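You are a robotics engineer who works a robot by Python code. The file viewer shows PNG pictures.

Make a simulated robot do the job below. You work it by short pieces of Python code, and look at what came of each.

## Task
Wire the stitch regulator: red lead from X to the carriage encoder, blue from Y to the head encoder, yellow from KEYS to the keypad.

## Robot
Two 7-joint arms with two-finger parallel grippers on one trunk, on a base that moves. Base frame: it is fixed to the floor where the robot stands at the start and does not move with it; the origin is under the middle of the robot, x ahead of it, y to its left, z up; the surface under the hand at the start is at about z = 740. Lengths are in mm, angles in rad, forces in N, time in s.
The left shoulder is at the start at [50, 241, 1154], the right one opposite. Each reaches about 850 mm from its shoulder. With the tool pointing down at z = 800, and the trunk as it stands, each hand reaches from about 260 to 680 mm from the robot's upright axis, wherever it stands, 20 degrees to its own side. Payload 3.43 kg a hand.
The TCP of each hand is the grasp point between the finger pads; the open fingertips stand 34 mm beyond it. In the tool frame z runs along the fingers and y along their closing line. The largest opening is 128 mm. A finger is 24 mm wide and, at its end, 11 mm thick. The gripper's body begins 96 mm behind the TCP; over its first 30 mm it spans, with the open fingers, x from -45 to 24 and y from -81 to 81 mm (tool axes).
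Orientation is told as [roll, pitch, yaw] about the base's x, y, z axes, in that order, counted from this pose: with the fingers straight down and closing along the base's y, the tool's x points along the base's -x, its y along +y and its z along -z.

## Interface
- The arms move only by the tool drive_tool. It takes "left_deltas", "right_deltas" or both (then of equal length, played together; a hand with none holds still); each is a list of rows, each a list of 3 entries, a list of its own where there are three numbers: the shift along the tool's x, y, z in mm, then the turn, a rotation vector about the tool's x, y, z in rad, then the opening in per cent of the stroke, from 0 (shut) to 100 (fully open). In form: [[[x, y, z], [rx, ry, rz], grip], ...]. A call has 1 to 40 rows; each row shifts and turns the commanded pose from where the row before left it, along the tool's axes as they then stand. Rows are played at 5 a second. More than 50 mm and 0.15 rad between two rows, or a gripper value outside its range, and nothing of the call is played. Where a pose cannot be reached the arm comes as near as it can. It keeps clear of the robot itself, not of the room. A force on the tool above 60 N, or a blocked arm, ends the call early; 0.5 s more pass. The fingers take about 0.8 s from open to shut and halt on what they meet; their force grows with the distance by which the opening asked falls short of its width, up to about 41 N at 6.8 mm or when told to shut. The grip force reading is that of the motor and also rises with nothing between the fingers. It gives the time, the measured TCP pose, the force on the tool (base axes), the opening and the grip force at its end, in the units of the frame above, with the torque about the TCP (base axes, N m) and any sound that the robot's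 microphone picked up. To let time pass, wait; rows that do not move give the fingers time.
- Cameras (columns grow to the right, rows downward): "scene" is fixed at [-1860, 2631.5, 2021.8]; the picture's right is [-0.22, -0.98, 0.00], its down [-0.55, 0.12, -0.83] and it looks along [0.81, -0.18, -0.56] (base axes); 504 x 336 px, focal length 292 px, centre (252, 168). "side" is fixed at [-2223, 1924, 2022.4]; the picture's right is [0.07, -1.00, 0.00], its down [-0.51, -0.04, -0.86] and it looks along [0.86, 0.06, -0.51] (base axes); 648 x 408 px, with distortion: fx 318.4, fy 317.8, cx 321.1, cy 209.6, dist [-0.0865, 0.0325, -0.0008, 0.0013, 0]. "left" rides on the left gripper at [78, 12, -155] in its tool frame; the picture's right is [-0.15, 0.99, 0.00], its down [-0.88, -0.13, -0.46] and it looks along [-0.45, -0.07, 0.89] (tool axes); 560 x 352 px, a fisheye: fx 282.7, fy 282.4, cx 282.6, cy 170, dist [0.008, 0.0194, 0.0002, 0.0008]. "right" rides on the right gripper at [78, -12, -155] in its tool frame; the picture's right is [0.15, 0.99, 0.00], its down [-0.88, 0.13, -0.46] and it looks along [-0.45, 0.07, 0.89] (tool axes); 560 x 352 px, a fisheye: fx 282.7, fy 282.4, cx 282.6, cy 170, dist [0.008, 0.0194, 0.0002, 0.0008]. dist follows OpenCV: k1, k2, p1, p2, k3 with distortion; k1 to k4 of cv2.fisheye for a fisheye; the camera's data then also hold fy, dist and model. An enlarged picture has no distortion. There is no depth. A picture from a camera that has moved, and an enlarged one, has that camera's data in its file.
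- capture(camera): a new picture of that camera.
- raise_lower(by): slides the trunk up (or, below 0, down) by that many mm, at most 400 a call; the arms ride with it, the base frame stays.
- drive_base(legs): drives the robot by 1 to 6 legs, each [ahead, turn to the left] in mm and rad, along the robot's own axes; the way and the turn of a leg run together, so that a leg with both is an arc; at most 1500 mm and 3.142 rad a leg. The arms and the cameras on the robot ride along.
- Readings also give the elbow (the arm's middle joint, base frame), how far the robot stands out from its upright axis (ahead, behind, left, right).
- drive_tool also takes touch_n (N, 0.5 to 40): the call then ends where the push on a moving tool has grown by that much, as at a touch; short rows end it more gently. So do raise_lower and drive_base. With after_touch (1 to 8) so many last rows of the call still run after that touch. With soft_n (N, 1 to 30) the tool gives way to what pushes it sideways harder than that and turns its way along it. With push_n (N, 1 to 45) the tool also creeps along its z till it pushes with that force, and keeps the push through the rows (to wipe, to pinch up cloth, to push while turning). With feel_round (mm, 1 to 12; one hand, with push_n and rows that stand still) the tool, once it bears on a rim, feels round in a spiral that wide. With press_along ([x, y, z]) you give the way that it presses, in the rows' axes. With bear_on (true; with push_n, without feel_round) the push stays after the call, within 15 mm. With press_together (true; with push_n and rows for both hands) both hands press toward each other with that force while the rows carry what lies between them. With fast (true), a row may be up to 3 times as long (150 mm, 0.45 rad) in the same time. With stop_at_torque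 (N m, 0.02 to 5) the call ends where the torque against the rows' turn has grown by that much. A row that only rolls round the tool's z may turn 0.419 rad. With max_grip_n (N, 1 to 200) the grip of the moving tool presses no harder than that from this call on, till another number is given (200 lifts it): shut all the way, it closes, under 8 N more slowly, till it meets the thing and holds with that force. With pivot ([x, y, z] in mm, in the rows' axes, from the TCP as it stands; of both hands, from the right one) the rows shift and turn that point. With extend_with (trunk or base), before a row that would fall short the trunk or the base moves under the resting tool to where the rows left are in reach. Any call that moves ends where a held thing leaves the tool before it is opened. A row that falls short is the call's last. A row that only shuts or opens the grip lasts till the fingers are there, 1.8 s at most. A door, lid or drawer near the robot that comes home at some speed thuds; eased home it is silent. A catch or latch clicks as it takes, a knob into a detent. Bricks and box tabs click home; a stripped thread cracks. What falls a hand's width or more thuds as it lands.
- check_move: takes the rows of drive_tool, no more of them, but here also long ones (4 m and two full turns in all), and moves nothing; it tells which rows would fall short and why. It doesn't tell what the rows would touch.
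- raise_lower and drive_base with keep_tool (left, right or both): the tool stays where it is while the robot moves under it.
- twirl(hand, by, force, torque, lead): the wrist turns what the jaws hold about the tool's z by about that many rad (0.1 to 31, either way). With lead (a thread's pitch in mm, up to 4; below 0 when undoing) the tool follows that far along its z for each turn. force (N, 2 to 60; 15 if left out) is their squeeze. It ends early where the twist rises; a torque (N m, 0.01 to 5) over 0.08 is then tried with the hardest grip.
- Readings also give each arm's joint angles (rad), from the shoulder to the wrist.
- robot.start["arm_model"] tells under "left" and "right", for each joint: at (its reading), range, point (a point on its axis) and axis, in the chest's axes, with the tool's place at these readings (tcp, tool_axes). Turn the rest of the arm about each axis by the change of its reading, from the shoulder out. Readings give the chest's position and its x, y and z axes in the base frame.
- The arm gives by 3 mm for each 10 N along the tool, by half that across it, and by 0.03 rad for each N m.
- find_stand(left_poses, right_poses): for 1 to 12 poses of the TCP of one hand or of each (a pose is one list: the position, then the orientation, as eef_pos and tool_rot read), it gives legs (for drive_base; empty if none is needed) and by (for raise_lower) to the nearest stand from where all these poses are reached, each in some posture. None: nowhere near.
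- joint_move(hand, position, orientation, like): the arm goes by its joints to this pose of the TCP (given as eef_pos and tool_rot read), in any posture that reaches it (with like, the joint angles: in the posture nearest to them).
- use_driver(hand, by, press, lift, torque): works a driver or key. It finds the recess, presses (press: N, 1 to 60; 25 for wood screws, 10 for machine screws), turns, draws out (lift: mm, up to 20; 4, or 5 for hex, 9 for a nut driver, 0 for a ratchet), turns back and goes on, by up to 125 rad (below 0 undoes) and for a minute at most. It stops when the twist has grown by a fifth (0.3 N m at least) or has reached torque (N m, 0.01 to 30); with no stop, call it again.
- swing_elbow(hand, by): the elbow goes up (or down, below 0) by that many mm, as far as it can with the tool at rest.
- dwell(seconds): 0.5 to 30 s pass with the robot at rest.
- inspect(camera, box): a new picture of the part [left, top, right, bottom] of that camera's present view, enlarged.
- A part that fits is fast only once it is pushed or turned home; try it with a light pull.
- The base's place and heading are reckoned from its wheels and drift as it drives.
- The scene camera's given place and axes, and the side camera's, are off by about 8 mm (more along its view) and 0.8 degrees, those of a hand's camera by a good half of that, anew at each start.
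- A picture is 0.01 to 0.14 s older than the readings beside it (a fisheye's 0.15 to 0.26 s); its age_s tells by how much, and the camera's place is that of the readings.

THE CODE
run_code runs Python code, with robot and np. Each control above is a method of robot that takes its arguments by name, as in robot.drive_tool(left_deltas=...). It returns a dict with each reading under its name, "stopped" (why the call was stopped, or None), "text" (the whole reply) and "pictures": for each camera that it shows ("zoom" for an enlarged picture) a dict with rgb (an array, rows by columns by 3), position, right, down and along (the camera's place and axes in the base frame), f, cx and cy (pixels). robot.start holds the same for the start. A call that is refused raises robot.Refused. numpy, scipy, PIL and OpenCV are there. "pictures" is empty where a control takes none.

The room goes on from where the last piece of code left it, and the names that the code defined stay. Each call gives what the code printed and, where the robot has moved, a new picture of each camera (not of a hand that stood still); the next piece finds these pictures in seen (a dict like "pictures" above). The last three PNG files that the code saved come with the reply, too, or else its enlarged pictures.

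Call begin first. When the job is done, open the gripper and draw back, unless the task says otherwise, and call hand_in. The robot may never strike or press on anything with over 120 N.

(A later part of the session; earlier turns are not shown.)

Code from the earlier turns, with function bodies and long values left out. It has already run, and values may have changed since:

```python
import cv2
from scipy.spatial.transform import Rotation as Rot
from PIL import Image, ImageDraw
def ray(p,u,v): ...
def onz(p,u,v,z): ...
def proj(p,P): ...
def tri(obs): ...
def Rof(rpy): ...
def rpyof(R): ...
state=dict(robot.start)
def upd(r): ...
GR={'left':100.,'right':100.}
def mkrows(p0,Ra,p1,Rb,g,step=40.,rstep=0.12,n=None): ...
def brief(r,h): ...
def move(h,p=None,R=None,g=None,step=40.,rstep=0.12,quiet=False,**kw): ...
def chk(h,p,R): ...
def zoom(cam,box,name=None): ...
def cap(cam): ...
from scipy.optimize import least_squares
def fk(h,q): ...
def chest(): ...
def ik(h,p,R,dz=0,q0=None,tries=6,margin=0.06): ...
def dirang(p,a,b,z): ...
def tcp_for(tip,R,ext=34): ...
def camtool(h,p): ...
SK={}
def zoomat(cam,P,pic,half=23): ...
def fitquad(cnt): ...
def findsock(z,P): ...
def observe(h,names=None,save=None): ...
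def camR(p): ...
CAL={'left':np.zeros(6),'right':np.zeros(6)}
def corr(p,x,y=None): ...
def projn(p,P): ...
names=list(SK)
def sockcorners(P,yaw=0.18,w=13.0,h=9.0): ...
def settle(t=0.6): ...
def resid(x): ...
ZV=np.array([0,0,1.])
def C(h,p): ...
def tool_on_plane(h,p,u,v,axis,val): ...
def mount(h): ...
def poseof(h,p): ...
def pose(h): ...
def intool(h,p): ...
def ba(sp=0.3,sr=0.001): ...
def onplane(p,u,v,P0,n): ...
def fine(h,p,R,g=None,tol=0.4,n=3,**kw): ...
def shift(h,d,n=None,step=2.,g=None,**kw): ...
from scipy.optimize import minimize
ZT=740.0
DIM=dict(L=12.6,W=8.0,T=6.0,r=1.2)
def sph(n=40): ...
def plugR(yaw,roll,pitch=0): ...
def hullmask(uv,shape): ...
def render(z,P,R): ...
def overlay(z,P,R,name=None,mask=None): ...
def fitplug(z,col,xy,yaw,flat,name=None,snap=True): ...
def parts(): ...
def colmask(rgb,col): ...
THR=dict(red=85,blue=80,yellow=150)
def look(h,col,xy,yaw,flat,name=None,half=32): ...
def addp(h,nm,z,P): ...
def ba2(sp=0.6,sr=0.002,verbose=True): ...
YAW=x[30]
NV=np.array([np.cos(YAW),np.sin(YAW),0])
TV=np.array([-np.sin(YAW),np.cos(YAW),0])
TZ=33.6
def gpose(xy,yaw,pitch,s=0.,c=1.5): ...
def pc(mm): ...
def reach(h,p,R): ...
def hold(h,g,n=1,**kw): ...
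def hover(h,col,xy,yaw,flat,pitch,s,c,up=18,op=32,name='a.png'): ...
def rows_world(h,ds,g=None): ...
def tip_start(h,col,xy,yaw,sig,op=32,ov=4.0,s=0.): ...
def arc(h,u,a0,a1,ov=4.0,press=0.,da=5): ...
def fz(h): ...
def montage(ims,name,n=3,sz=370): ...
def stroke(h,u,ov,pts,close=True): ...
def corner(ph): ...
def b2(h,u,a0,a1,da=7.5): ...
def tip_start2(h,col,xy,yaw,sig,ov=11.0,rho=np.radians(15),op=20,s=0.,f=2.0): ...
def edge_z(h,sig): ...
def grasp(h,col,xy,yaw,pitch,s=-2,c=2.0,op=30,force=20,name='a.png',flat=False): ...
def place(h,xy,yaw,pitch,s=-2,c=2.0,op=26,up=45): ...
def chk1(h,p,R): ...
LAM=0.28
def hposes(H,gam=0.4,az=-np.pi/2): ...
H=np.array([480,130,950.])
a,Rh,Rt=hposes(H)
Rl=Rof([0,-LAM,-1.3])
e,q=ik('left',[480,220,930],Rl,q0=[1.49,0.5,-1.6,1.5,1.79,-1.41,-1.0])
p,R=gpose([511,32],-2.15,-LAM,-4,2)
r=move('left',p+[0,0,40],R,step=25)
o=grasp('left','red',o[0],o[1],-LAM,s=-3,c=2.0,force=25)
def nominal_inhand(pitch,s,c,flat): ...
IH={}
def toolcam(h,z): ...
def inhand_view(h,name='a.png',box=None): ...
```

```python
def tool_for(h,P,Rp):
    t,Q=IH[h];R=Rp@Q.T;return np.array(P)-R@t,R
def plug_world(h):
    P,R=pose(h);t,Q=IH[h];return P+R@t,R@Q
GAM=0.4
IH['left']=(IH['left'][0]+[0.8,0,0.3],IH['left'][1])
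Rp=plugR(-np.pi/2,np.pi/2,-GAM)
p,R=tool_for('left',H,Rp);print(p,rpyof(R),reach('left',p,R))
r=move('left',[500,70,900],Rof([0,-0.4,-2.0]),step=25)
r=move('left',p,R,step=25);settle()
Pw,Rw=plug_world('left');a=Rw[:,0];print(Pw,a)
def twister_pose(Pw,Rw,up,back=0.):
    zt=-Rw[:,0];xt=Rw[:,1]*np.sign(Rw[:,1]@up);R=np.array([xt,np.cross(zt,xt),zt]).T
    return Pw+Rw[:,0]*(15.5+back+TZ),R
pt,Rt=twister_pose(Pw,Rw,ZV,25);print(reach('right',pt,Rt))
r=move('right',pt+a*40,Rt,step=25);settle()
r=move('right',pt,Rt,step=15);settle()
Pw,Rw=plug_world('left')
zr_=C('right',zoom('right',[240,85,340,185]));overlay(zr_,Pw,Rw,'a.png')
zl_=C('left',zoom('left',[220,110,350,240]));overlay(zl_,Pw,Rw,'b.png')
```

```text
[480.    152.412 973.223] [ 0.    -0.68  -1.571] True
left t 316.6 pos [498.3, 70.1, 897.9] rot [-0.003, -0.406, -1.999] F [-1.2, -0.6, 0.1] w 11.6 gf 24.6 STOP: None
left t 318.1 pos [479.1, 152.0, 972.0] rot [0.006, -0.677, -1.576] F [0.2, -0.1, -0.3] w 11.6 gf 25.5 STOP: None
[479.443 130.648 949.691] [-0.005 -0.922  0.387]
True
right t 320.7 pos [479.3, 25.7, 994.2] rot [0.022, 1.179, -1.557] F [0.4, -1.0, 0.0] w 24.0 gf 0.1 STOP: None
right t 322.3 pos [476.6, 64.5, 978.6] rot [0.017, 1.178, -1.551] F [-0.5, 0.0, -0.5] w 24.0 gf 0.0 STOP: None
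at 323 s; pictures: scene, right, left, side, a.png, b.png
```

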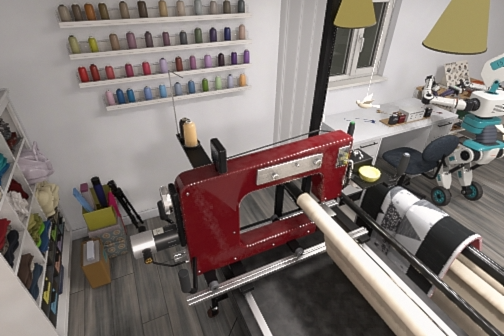

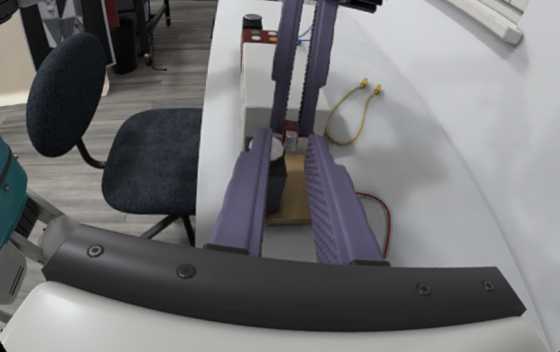

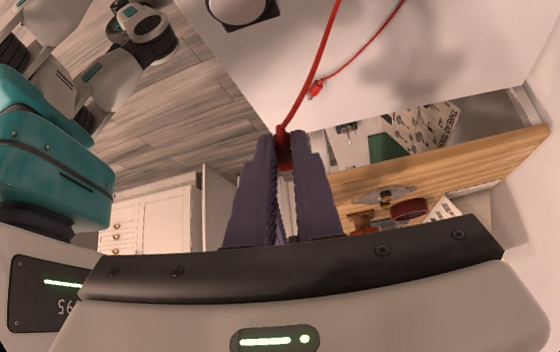

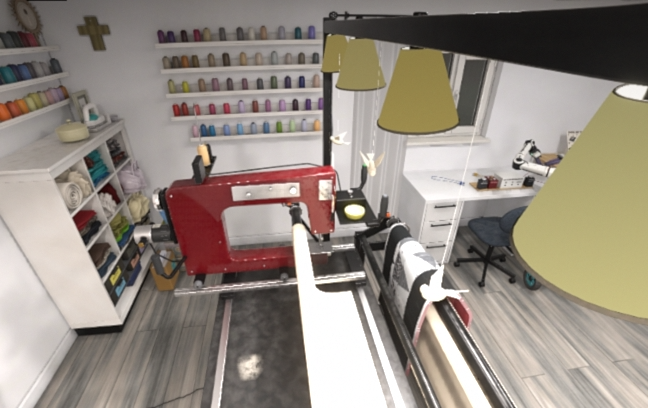

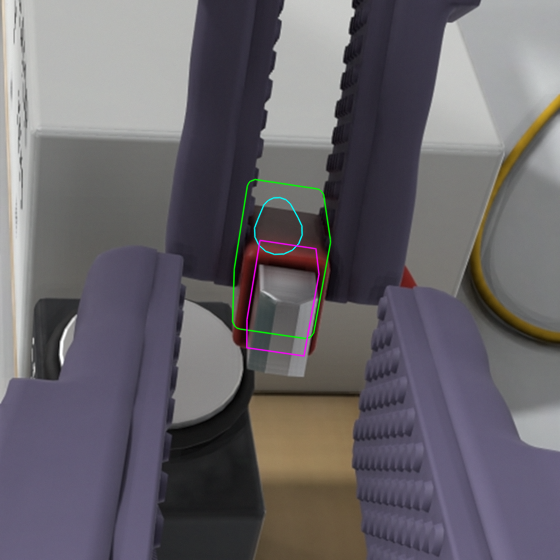

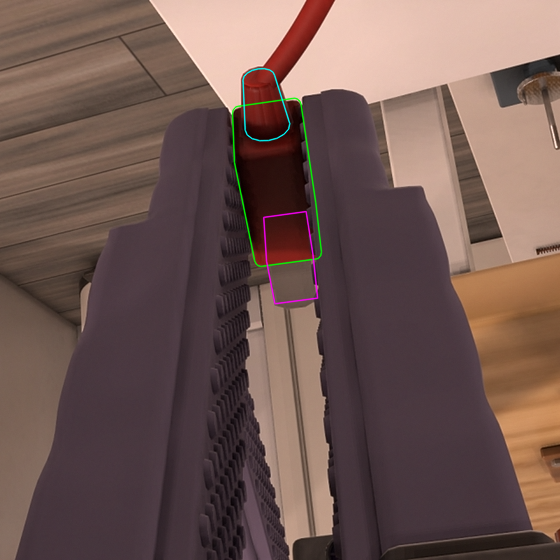

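```python
def finger_pts(h):
    P,R=pose(h);w=state[h+'_gripper_width']/2+0.5
    return [np.array([P+R@np.array(q) for q in [(-11.7,s*w,TZ-30),(-11.7,s*w,TZ),(11.7,s*w,TZ),(11.7,s*w,TZ-30)]]) for s in(-1,1)]
def draw_fingers(im,z,h,col=(255,255,0)):
    for f in finger_pts(h): cv2.polylines(im,[(projn(z,f)*16).round().astype(np.int32)],False,col,1,cv2.LINE_AA,4)
    return im
zr_=C('right',zoom('right',[265,110,315,160]))
im=overlay(zr_,Pw,Rw);draw_fingers(im,zr_,'left');Image.fromarray(im).save('a.png')
Image.fromarray(zr_['rgb']).save('b.png')
```

```text
at 323 s; pictures: a.png, b.png
```

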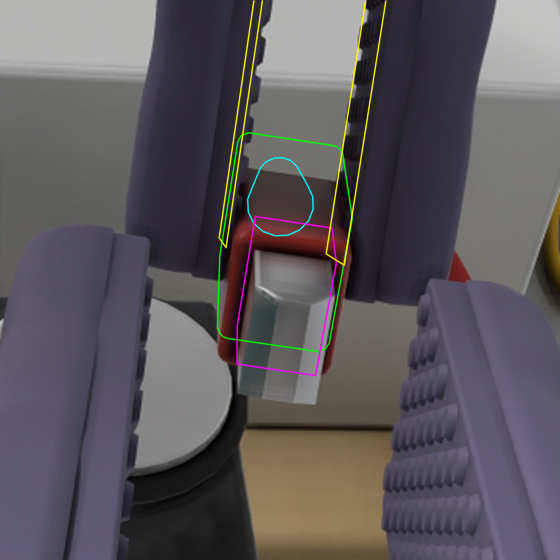

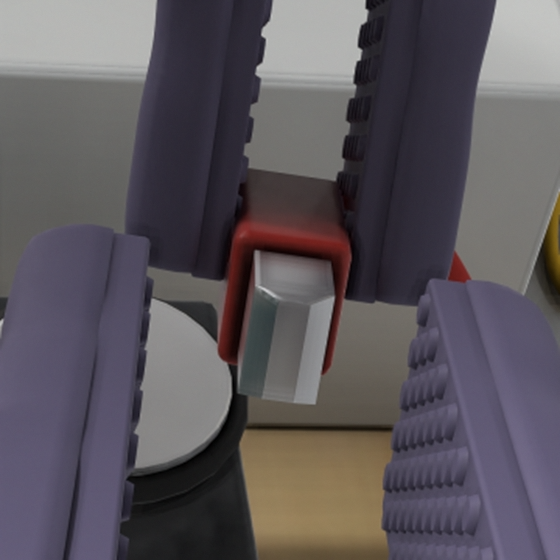

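```python
wv=Rw[:,1]*np.sign(Rw[2,1])
OFF=-3.0*wv+1.0*a
pt,Rt=twister_pose(Pw+OFF,Rw,ZV,3)
r=move('right',pt,Rt,g=pc(17),step=3,touch_n=3);settle()
def two_views(hold_h,tw,off,n1='a.png',n2='b.png'):
    Pw,Rw=plug_world(hold_h)
    z1=C(tw,zoom(tw,[255,105,325,175]));im=overlay(z1,Pw+off,Rw);Image.fromarray(im).save(n1)
    z2=C(hold_h,zoom(hold_h,[250,130,330,210]));im=overlay(z2,Pw,Rw)
    for f in finger_pts(tw): cv2.polylines(im,[(projn(z2,f-off)*16).round().astype(np.int32)],False,(255,255,0),1,cv2.LINE_AA,4)
    Image.fromarray(im).save(n2);return z1,z2
z1,z2=two_views('left','right',OFF)
```

```text
right t 324.6 pos [480.5, 81.1, 968.8] rot [0.014, 1.17, -1.561] F [-0.1, -0.6, 0.7] w 17.1 gf 0.1 STOP: None
at 325 s; pictures: scene, right, side, a.png, b.png
```

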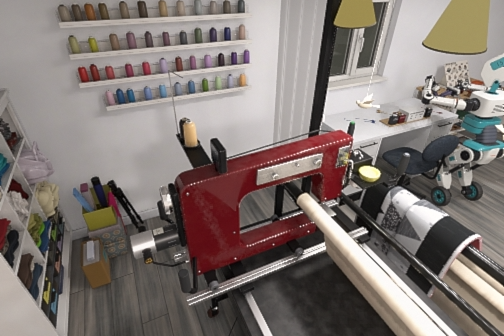

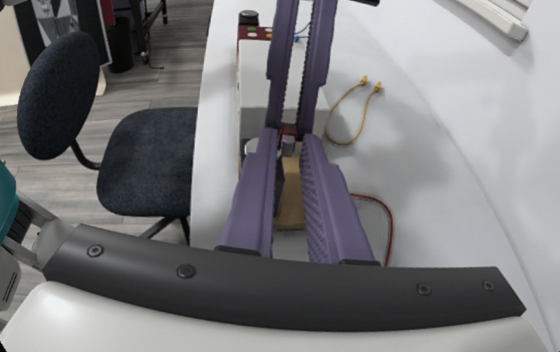

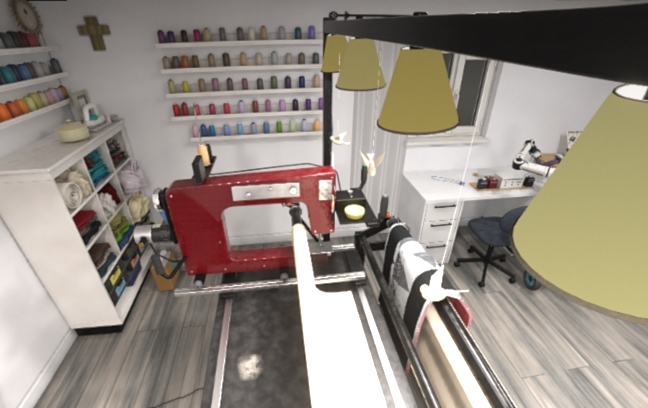

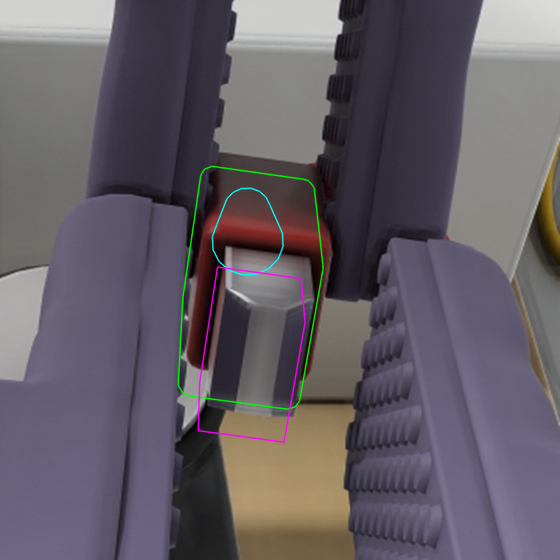

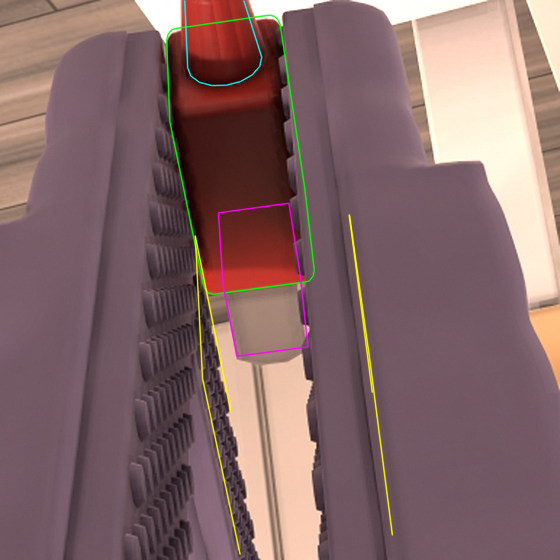

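```python
P,R=pose('right')
r=shift('right',R[:,2]*3.0-R[:,1]*1.2,step=1,touch_n=3);print(r['stopped'])
r=hold('right',0,n=2,max_grip_n=25);settle()
for h in('left','right'): print(h,state[h+'_mean force'],state[h+'_gripper_width'],state[h+'_grasp_force'])
z1,z2=two_views('left','right',OFF*0.5)
```

```text
None
left [-0.65, -0.08, 0.1] 11.6 24.3
right [0.73, 0.62, 0.15] 6.9 31.7
at 328 s; pictures: scene, right, side, a.png, b.png
```

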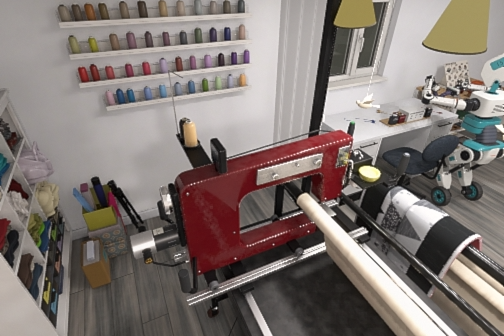

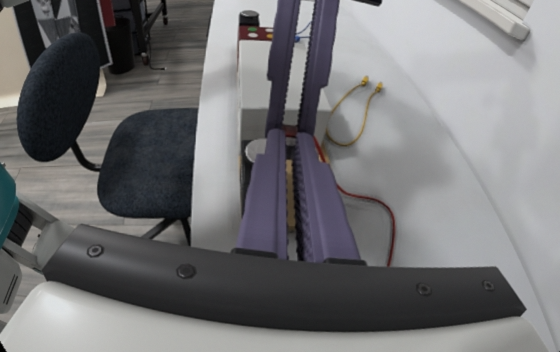

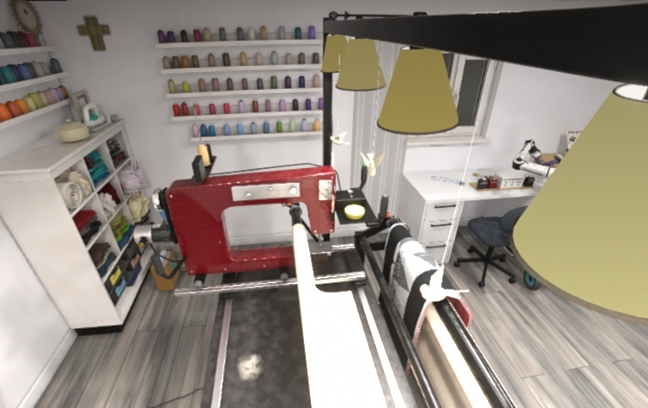

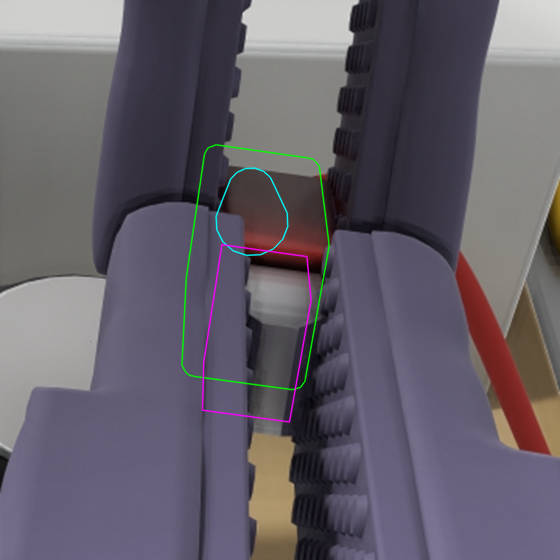

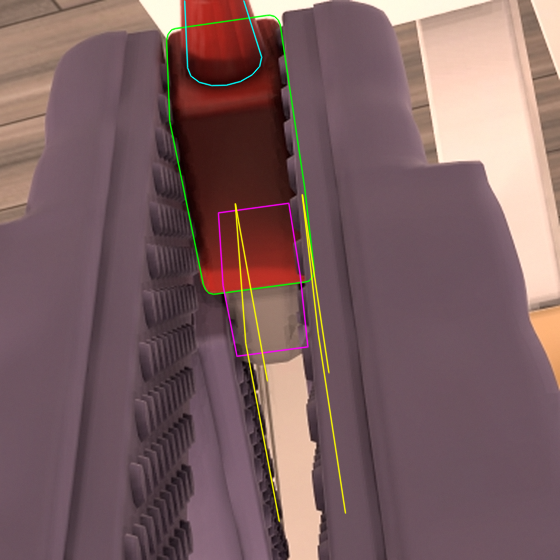

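```python
hold('left',pc(38),n=3,max_grip_n=200);settle()
zb0=toolcam('left',zoom('left',[235,105,335,205]));overlay(zb0,*IH['left'],'a.png')
def twist(tw,ang,n=10):
    r=upd(robot.drive_tool(**{tw+'_deltas':[[[0,0,0],[0,0,ang/n],float(GR[tw])]]*n}));brief(r,tw);return r
P,R=pose('right');print((R@Rot.from_rotvec([0,0,np.pi/2]).as_matrix())[:,0])
print(robot.check_move(right_deltas=[[[0,0,0],[0,0,np.pi/24],0]]*12)['text'])
```

```text
[ 1.    -0.006 -0.002]
every row is in reach
at 330 s; pictures: scene, left, side, a.png
```

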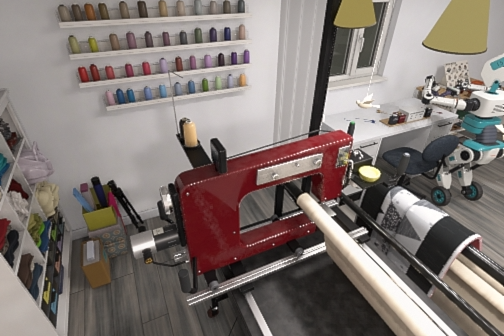

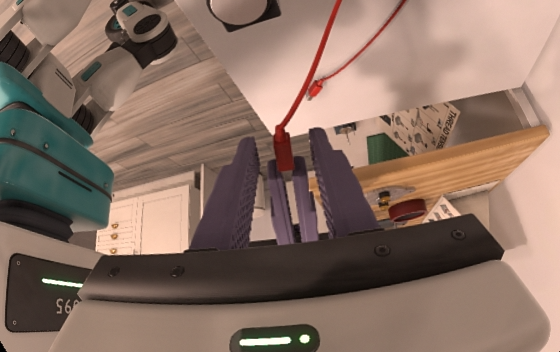

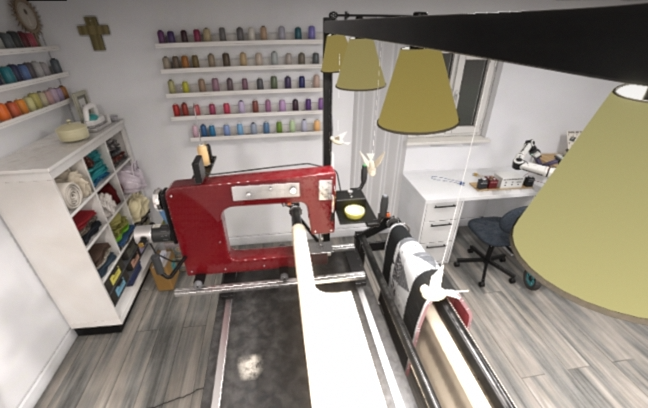

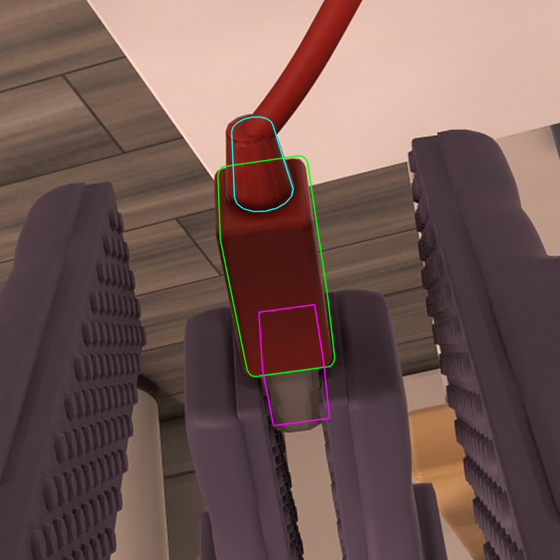

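```python
twist('right',np.pi/2,12);settle()
def fit_inhand(z,col,t0,Q0,name=None,free='axy'):
    # z: picture in tool axes. free: shift along the plug axis, sideways, yaw about the plug's thin axis
    M=colmask(z['rgb'],col)
    def mk(v): return t0+Q0[:,0]*v[0]+np.array([0,1,0])*v[1],Q0@Rot.from_rotvec([0,0,v[2]/20]).as_matrix()
    def cost(v): return float((render(z,*mk(v))[0]*(1-2*M)).sum())
    v=np.zeros(3)
    for s in(2.,0.6):
        o=minimize(cost,v,method='Nelder-Mead',options=dict(initial_simplex=np.r_[[v],v+np.eye(3)*s],xatol=0.02,fatol=2));v=o.x
    t,Q=mk(v);m=render(z,t,Q)[0];overlay(z,t,Q,name)
    print('in-hand shift along %.2f side %.2f yaw %.3f fill %.3f'%(v[0],v[1],v[2]/20,(m*M).sum()/m.sum()))
    return t,Q,v
tF,QF=IH['left'][0],nominal_inhand(-LAM,0,0,True)[1]
z=toolcam('left',zoom('left',[235,105,335,205]))
t,Q,v=fit_inhand(z,'red',tF,QF,'a.png')
z2=C('right',zoom('right',[235,85,345,195]));P,R=pose('left');im=overlay(z2,P+R@t,R@Q);draw_fingers(im,z2,'left');Image.fromarray(im).save('b.png')
```

```text
right t 332.9 pos [478.7, 84.6, 967.3] rot [-1.178, 0.001, 3.135] F [-0.4, 0.2, -0.6] w 6.9 gf 32.1 STOP: None
in-hand shift along -0.72 side 0.71 yaw -0.008 fill 0.921
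at 334 s; pictures: scene, right, side, a.png, b.png
```

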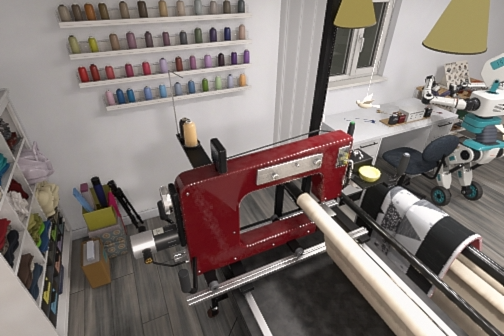

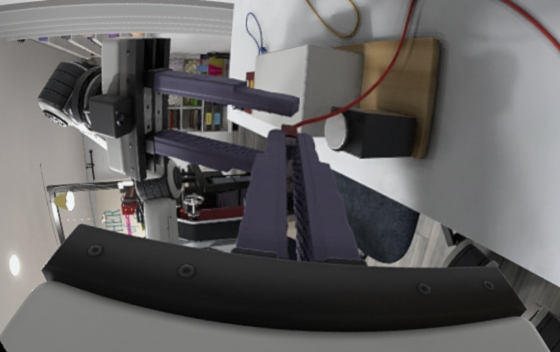

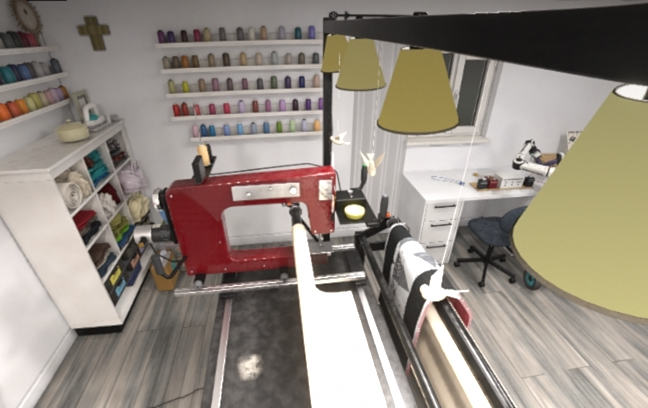

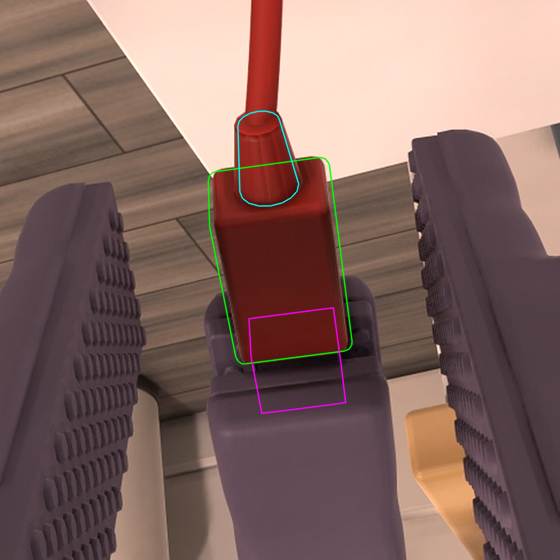

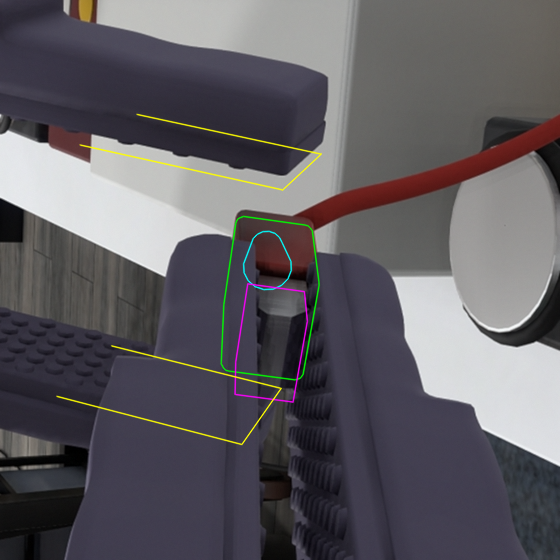

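```python
TGT=np.array([-4.5,0,27.])
P,R=pose('left')
r=shift('left',R@(t-TGT),step=1.5,touch_n=3);print(r['stopped']);settle()
z=toolcam('left',zoom('left',[235,105,335,205]))
t,Q,v=fit_inhand(z,'red',TGT,QF,'a.png')
if abs(v[1])>0.5: shift('left',R[:,1]*v[1],n=1)
r=hold('left',0,n=2,max_grip_n=40);settle()
for h in('left','right'): print(h,state[h+'_mean force'],state[h+'_gripper_width'],state[h+'_grasp_force'])
assert 14<state['left_gripper_width']<17
hold('right',pc(40),n=3,max_grip_n=200);settle()
IH['left']=(np.array([t[0],0,t[2]]),QF)
z=inhand_view('left','b.png')
z2=C('right',zoom('right',[245,95,335,185]));Pw,Rw=plug_world('left');im=overlay(z2,Pw,Rw);draw_fingers(im,z2,'left');Image.fromarray(im).save('c.png')
```

```text
None
in-hand shift along -0.29 side -1.22 yaw -0.023 fill 0.923
left [0.72, -0.11, -0.06] 13.8 41.3
right [-0.59, -0.41, 0.22] 6.9 31.8
Traceback (most recent call last):
  File "code63", line 10, in <module>
    assert 14<state['left_gripper_width']<17
           ^^^^^^^^^^^^^^^^^^^^^^^^^^^^^^^^^
AssertionError
at 337 s; pictures: scene, left, side, a.png
```

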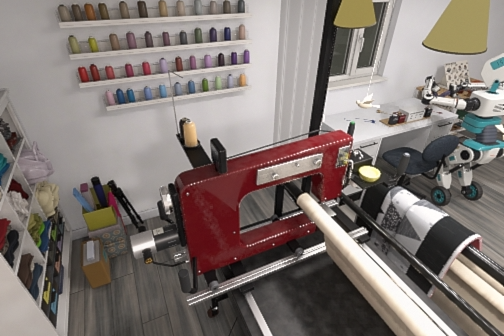

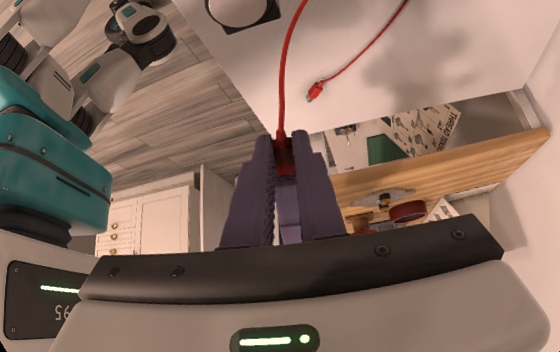

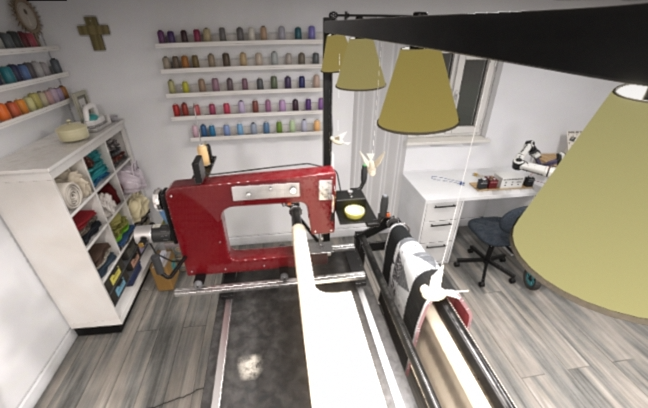

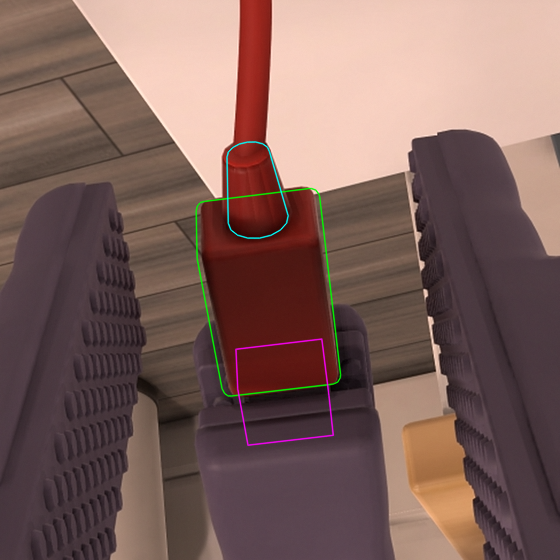

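```python
DIM['W']=7.5
hold('right',pc(40),n=3,max_grip_n=200);settle()
IH['left']=(np.array([t[0],0,t[2]]),QF)
zi=inhand_view('left','b.png',box=[250,115,320,200])
P,R=pose('right');r=shift('right',-R[:,2]*22+R[:,0]*45,step=10);settle()
Pw,Rw=plug_world('left')
z2=C('right',zoomat('right',Pw,C('right',cap('right')),28));im=overlay(z2,Pw,Rw);draw_fingers(im,z2,'left');Image.fromarray(im).save('c.png')
```

```text
at 341 s; pictures: scene, right, side, b.png, c.png
```

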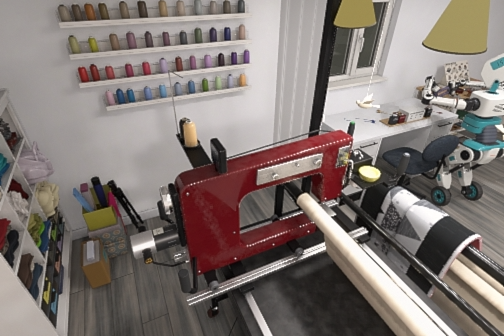

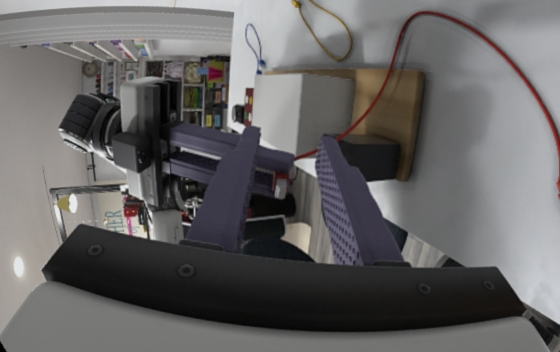

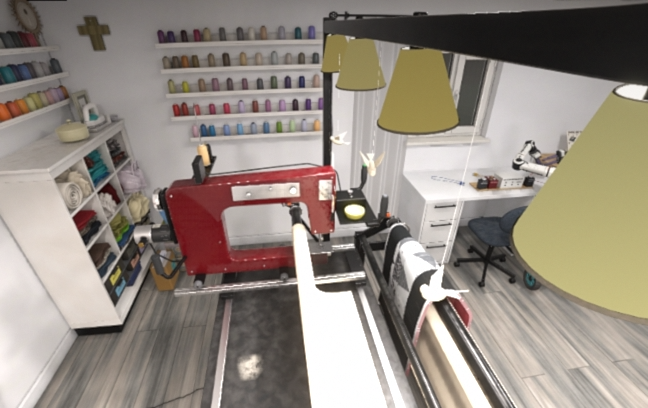

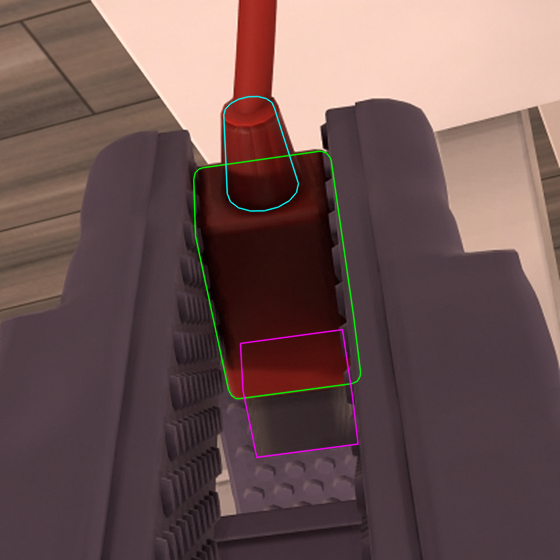

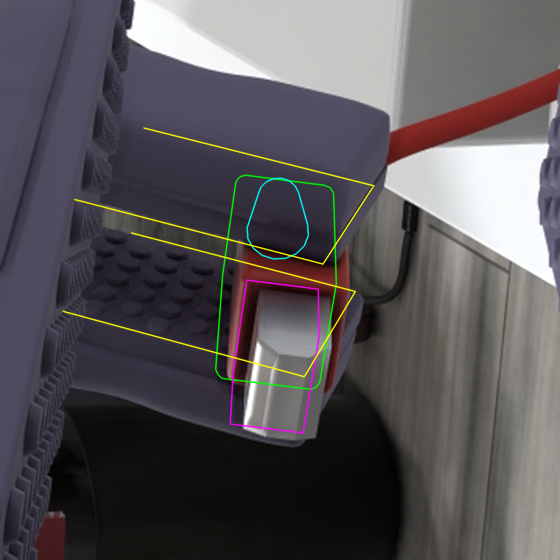

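```python
IH['left']=(IH['left'][0]+[-0.1,0,0.4],IH['left'][1])
def chkpath(h,wps,step=60,rstep=0.15):
    p0,Ra=pose(h);rows=[]
    for p,R in wps:
        rows+=mkrows(p0,Ra,np.array(p,float),R,GR[h],step,rstep);p0,Ra=np.array(p,float),R
    if len(rows)>40: return 'too many rows %d'%len(rows)
    return robot.check_move(**{h+'_deltas':rows})['text']
P,R=pose('right')
r=move('right',P-R[:,2]*120+[0,0,10],R)
r=move('right',[440,-170,1000],Rof([0,0.5,-1.57]))
wps=[tool_for('left',[460,50,880],plugR(-1.0,0)),tool_for('left',[410,70,830],plugR(0.1,0)),tool_for('left',[385,200,820],plugR(YAW,0)),tool_for('left',[365,320,820],plugR(YAW,0)),tool_for('left',SK['X']-NV*50+[0,0,20],plugR(YAW,0))]
print(chkpath('left',wps))
```

```text
right t 342.7 pos [522.9, -44.7, 1033.0] rot [-1.177, 0.003, 3.135] F [0.0, 0.5, -0.5] w 39.9 gf 0.1 STOP: None
right t 346.1 pos [439.0, -171.5, 1000.3] rot [-0.004, 0.494, -1.577] F [-0.1, -0.1, 0.4] w 39.9 gf 0.0 STOP: None
every row is in reach
at 346 s; pictures: scene, right, side
```

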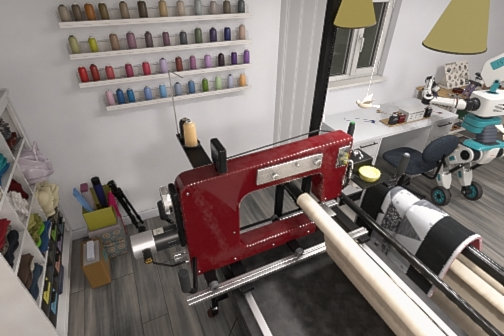

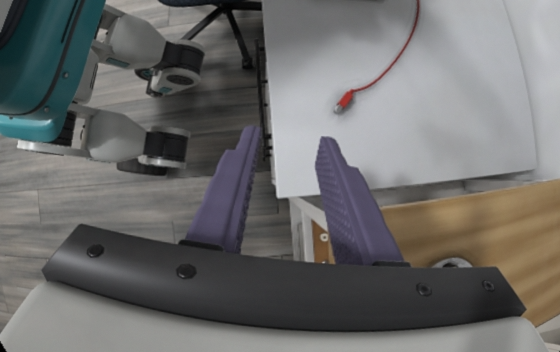

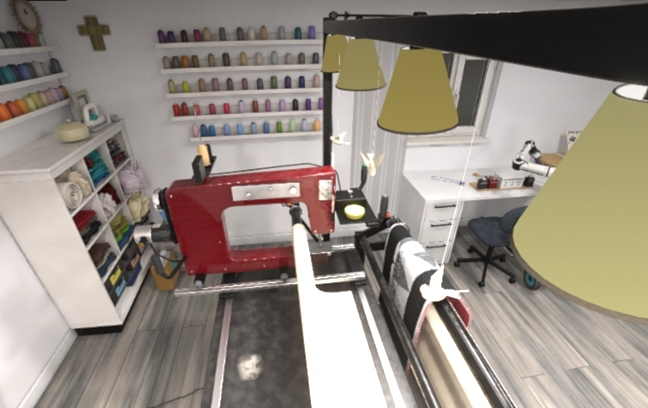

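```python
for p,R in wps[:3]:
    r=move('left',p,R,step=20,rstep=0.1)
    if r['stopped']: break
settle()
zz=zoom('side',[480,160,550,205],'a.png')
zz=zoom('right',[150,0,460,200],'b.png')
```

```text
left t 348.0 pos [453.5, 61.0, 904.0] rot [0.004, -0.279, -1.002] F [0.1, 1.2, 0.7] w 13.8 gf 40.6 STOP: None
left t 350.8 pos [396.6, 68.8, 853.2] rot [0.001, -0.282, 0.098] F [0.1, 0.1, -0.5] w 13.7 gf 40.6 STOP: None
left t 352.7 pos [371.3, 197.0, 843.8] rot [-0.001, -0.281, 0.176] F [-0.1, 0.5, -0.1] w 13.7 gf 41.1 STOP: None
at 353 s; pictures: scene, left, side, a.png, b.png
```

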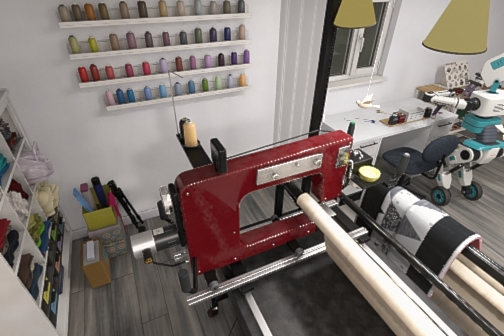

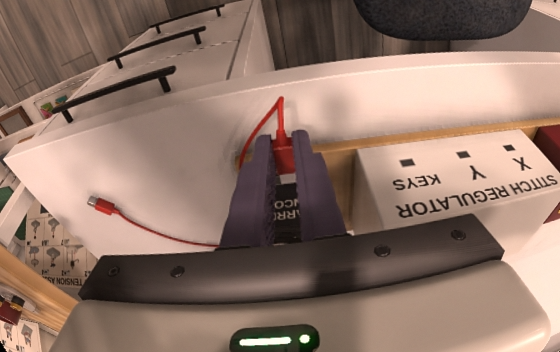

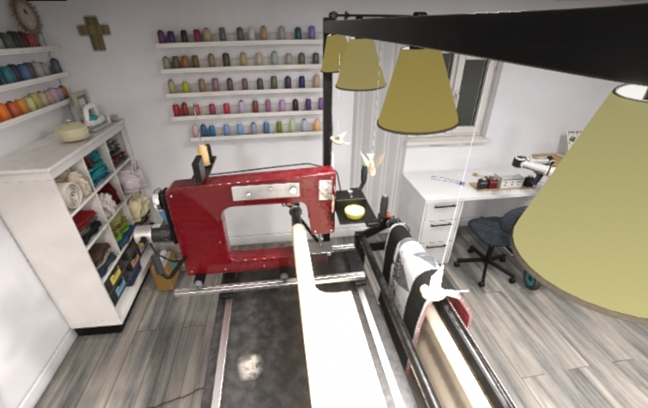

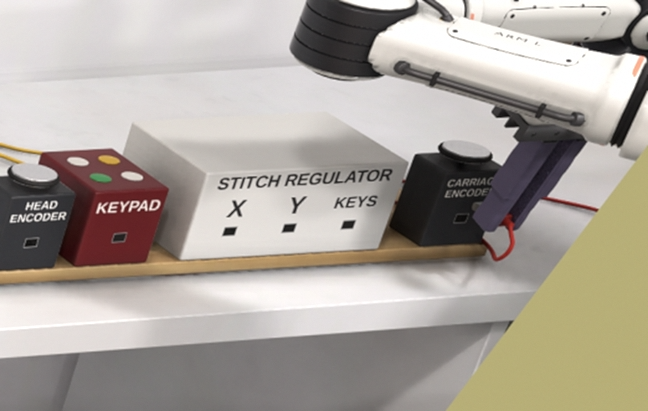

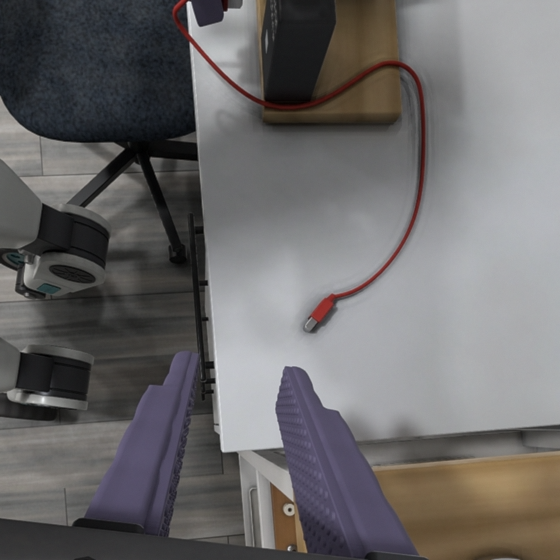

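```python
for p,R in wps[3:]:
    r=move('left',p,R,step=12,rstep=0.1)
    if r['stopped']: break
settle()
zz=zoom('right',[150,0,460,200],'b.png')
```

```text
left t 355.9 pos [353.0, 318.2, 843.6] rot [-0.003, -0.273, 0.178] F [0.4, -0.8, 0.7] w 13.7 gf 40.7 STOP: None
left t 358.6 pos [329.9, 438.1, 836.1] rot [0.005, -0.277, 0.177] F [0.3, 0.2, -0.2] w 13.7 gf 41.2 STOP: None
at 359 s; pictures: scene, left, side, b.png
```

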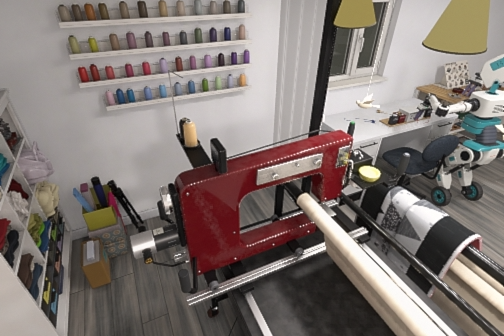

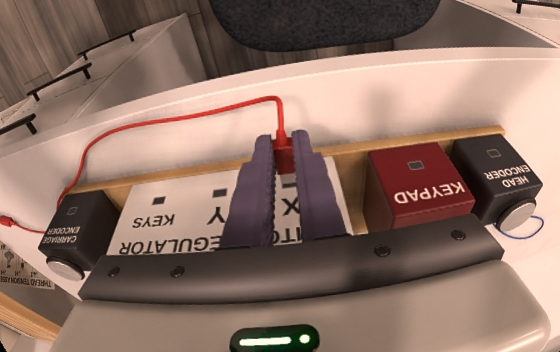

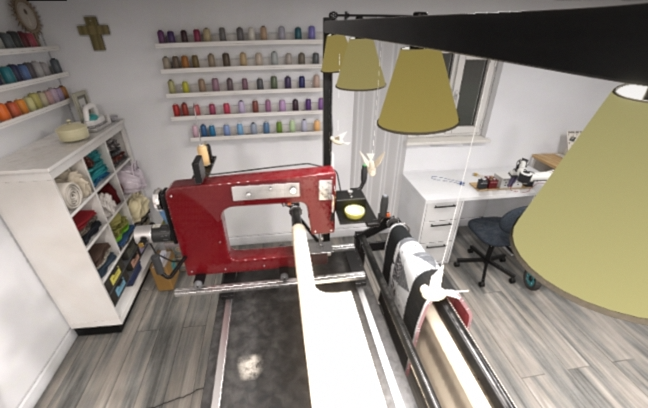

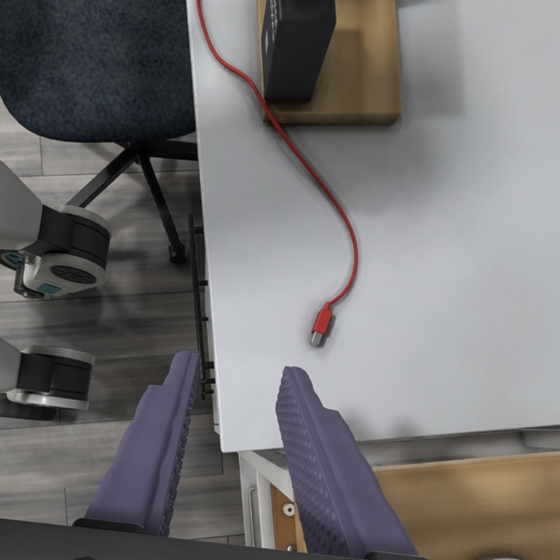

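```python
USED=set()
def localize(h,skip=(),verbose=True):
    pic=cap(h);cp=C(h,pic);obs=[]
    for n in names:
        if n in skip or n in USED: continue
        z=zoomat(h,SK[n],cp)
        if z is None: continue
        zc=C(h,z);q=findsock(zc,SK[n])
        if q is not None: obs.append((n,zc,q))
    def f(y,obs): return np.concatenate([(projn(corr(zc,np.zeros(6),y),sockcorners(SK[n],YAW,13.05,9.0))-q).ravel() for n,zc,q in obs]+[y/([3]*3+[0.004]*3)])
    while obs:
        o=least_squares(f,np.zeros(6),args=(obs,),x_scale=[1]*3+[0.004]*3,loss='soft_l1')
        e=np.abs(o.fun[:-6]).reshape(-1,8).max(1)
        if e.max()<5: break
        obs.pop(int(np.argmax(e)))
    if not obs: print('no sockets seen');return None
    y=o.x
    P,R=poseof(h,pic);D=Rot.from_rotvec(y[3:]).as_matrix()
    P2=cp['position']+y[:3]+D@(P-cp['position']);R2=D@R
    if verbose: print('loc',[o_[0] for o_ in obs],'res',e.round(1),'dP',P2-P,'drot',y[3:]*1000)
    return P2,R2,y
NOSE=25.5
def sock_err(h,n,loc):
    P,R,y=loc;t,Q=IH[h];Pw=P+R@t;Rw=R@Q;tip=Pw+Rw[:,0]*NOSE;d=tip-SK[n]
    rv=Rot.from_matrix(Rw@plugR(YAW,0).T).as_rotvec()
    print('tip: gap %.2f side %.2f up %.2f'%(-d@NV,d@TV,d[2]),'rot(roll,pitch,yaw) mrad',np.array([rv@NV,rv@TV,rv[2]])*1000)
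    return d
def move_rel(h,loc,p,R,step=5,**kw):
    rows=mkrows(loc[0],loc[1],np.array(p,float),R,GR[h],step,0.05)
    r=upd(robot.drive_tool(**{h+'_deltas':rows},**kw))
    if r['stopped']: print('STOP',r['stopped'])
    settle();return r
def sock_view(h,n,loc,name='a.png',half=30):
    P,R,y=loc;t,Q=IH[h]
    pic=corr(C(h,cap(h)),np.zeros(6),y);z=corr(C(h,zoomat(h,SK[n]-NV*6,pic,half)),np.zeros(6),y)
    im=overlay(z,P+R@t,R@Q);cv2.polylines(im,[(projn(z,sockcorners(SK[n],YAW))*16).round().astype(np.int32)],True,(0,128,255),1,cv2.LINE_AA,4)
    W=np.concatenate([im,z['rgb']],1);Image.fromarray(W).save(name);return z
def align(h,n,gap,step=5,dz=0.,ds=0.):
    loc=localize(h,skip=(n,));sock_err(h,n,loc)
    p,R=tool_for(h,SK[n]-NV*(NOSE+gap)+ZV*dz+TV*ds,plugR(YAW,0))
    move_rel(h,loc,p,R,step=step,touch_n=4)
    loc=localize(h,skip=(n,));d=sock_err(h,n,loc);return loc,d
loc,d=align('left','X',10)
loc,d=align('left','X',5)
z=sock_view('left','X',loc)
```

```text
loc ['carr', 'KEYS', 'Y', 'keypad', 'head'] res [0.8 0.5 0.8 1.  0.5] dP [-0.278  0.055 -0.403] drot [-0.186 -0.883  0.717]
tip: gap 25.44 side 1.48 up 22.02 rot(roll,pitch,yaw) mrad [ 5.032 -1.027 -2.221]
loc ['carr', 'KEYS', 'Y', 'keypad', 'head'] res [0.8 0.6 0.8 0.4 0.3] dP [ 1.102  0.385 -1.39 ] drot [ 0.794 -0.545  0.136]
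tip: gap 10.18 side 0.08 up 0.30 rot(roll,pitch,yaw) mrad [0.071 3.595 3.232]
loc ['carr', 'KEYS', 'Y', 'keypad', 'head'] res [1.5 1.  1.  0.8 0.2] dP [ 1.087  0.375 -1.431] drot [ 0.959 -1.278  0.164]
tip: gap 10.17 side 0.07 up 0.29 rot(roll,pitch,yaw) mrad [0.102 2.844 3.26 ]
loc ['carr', 'KEYS', 'Y', 'keypad', 'head'] res [0.5 0.8 0.8 0.6 0.2] dP [-0.132  0.054 -0.23 ] drot [-0.698 -0.93  -0.206]
tip: gap 4.66 side -0.30 up -0.18 rot(roll,pitch,yaw) mrad [0.03  2.377 3.13 ]
at 363 s; pictures: scene, left, side, a.png
```

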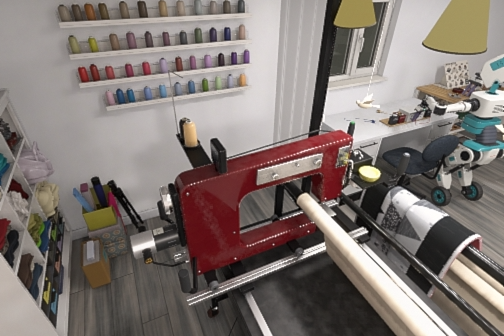

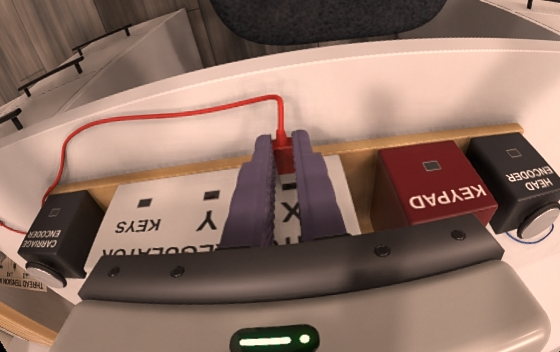

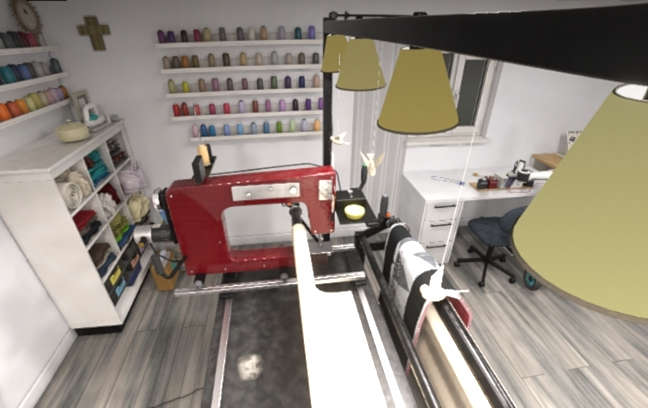

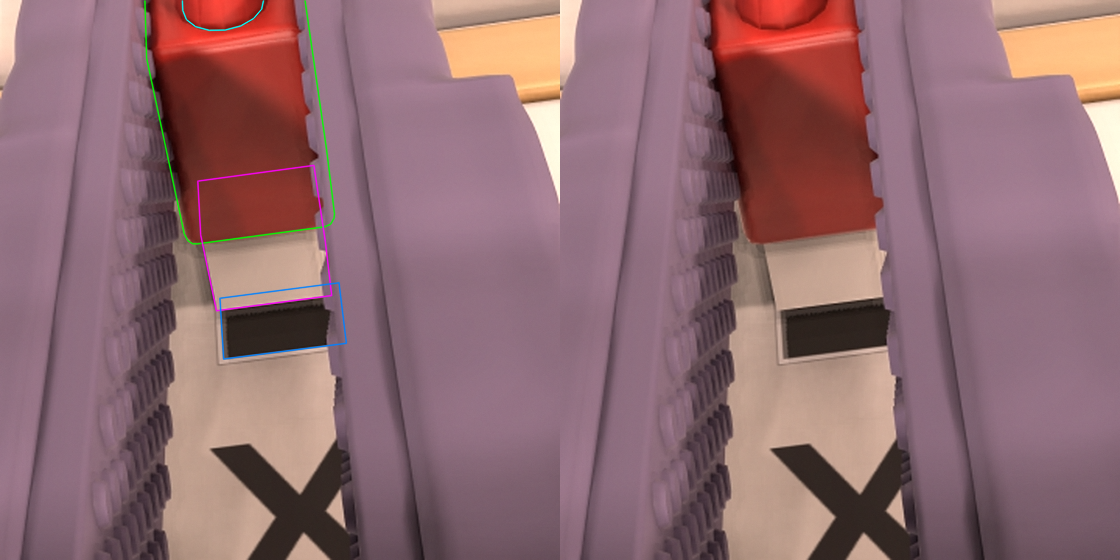

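```python
def Fb(h):
    F=np.array(state[h+'_mean force']);return np.array([F@NV,F@TV,F[2]]).round(1)
shift('left',TV*0.3+ZV*0.2,n=1)
for k in range(4):
    r=shift('left',NV*3.0,step=0.75,touch_n=6);settle()
    loc=localize('left',skip=('X',),verbose=False);d=sock_err('left','X',loc);print(k,'F',Fb('left'),r['stopped'],[l for l in r['text'].split('\n') if 'sound' in l or 'click' in l or 'hear' in l])
    if r['stopped']: break
z=sock_view('left','X',loc)
```

```text
tip: gap 1.39 side 0.36 up -0.30 rot(roll,pitch,yaw) mrad [0.099 3.224 3.039]
0 F [-0.5 -0.1  0.3] None []
tip: gap 0.22 side 0.47 up -0.26 rot(roll,pitch,yaw) mrad [0.627 4.956 3.659]
1 F [-4.3  0.1  2.1] None []
tip: gap -4.22 side 0.22 up 1.38 rot(roll,pitch,yaw) mrad [0.247 1.355 3.125]
2 F [-2.3  0.2  2.3] None []
tip: gap -5.47 side 0.32 up 1.42 rot(roll,pitch,yaw) mrad [0.166 2.462 2.788]
3 F [-5.4 -0.2  3.4] None []
at 370 s; pictures: scene, left, side, a.png
```

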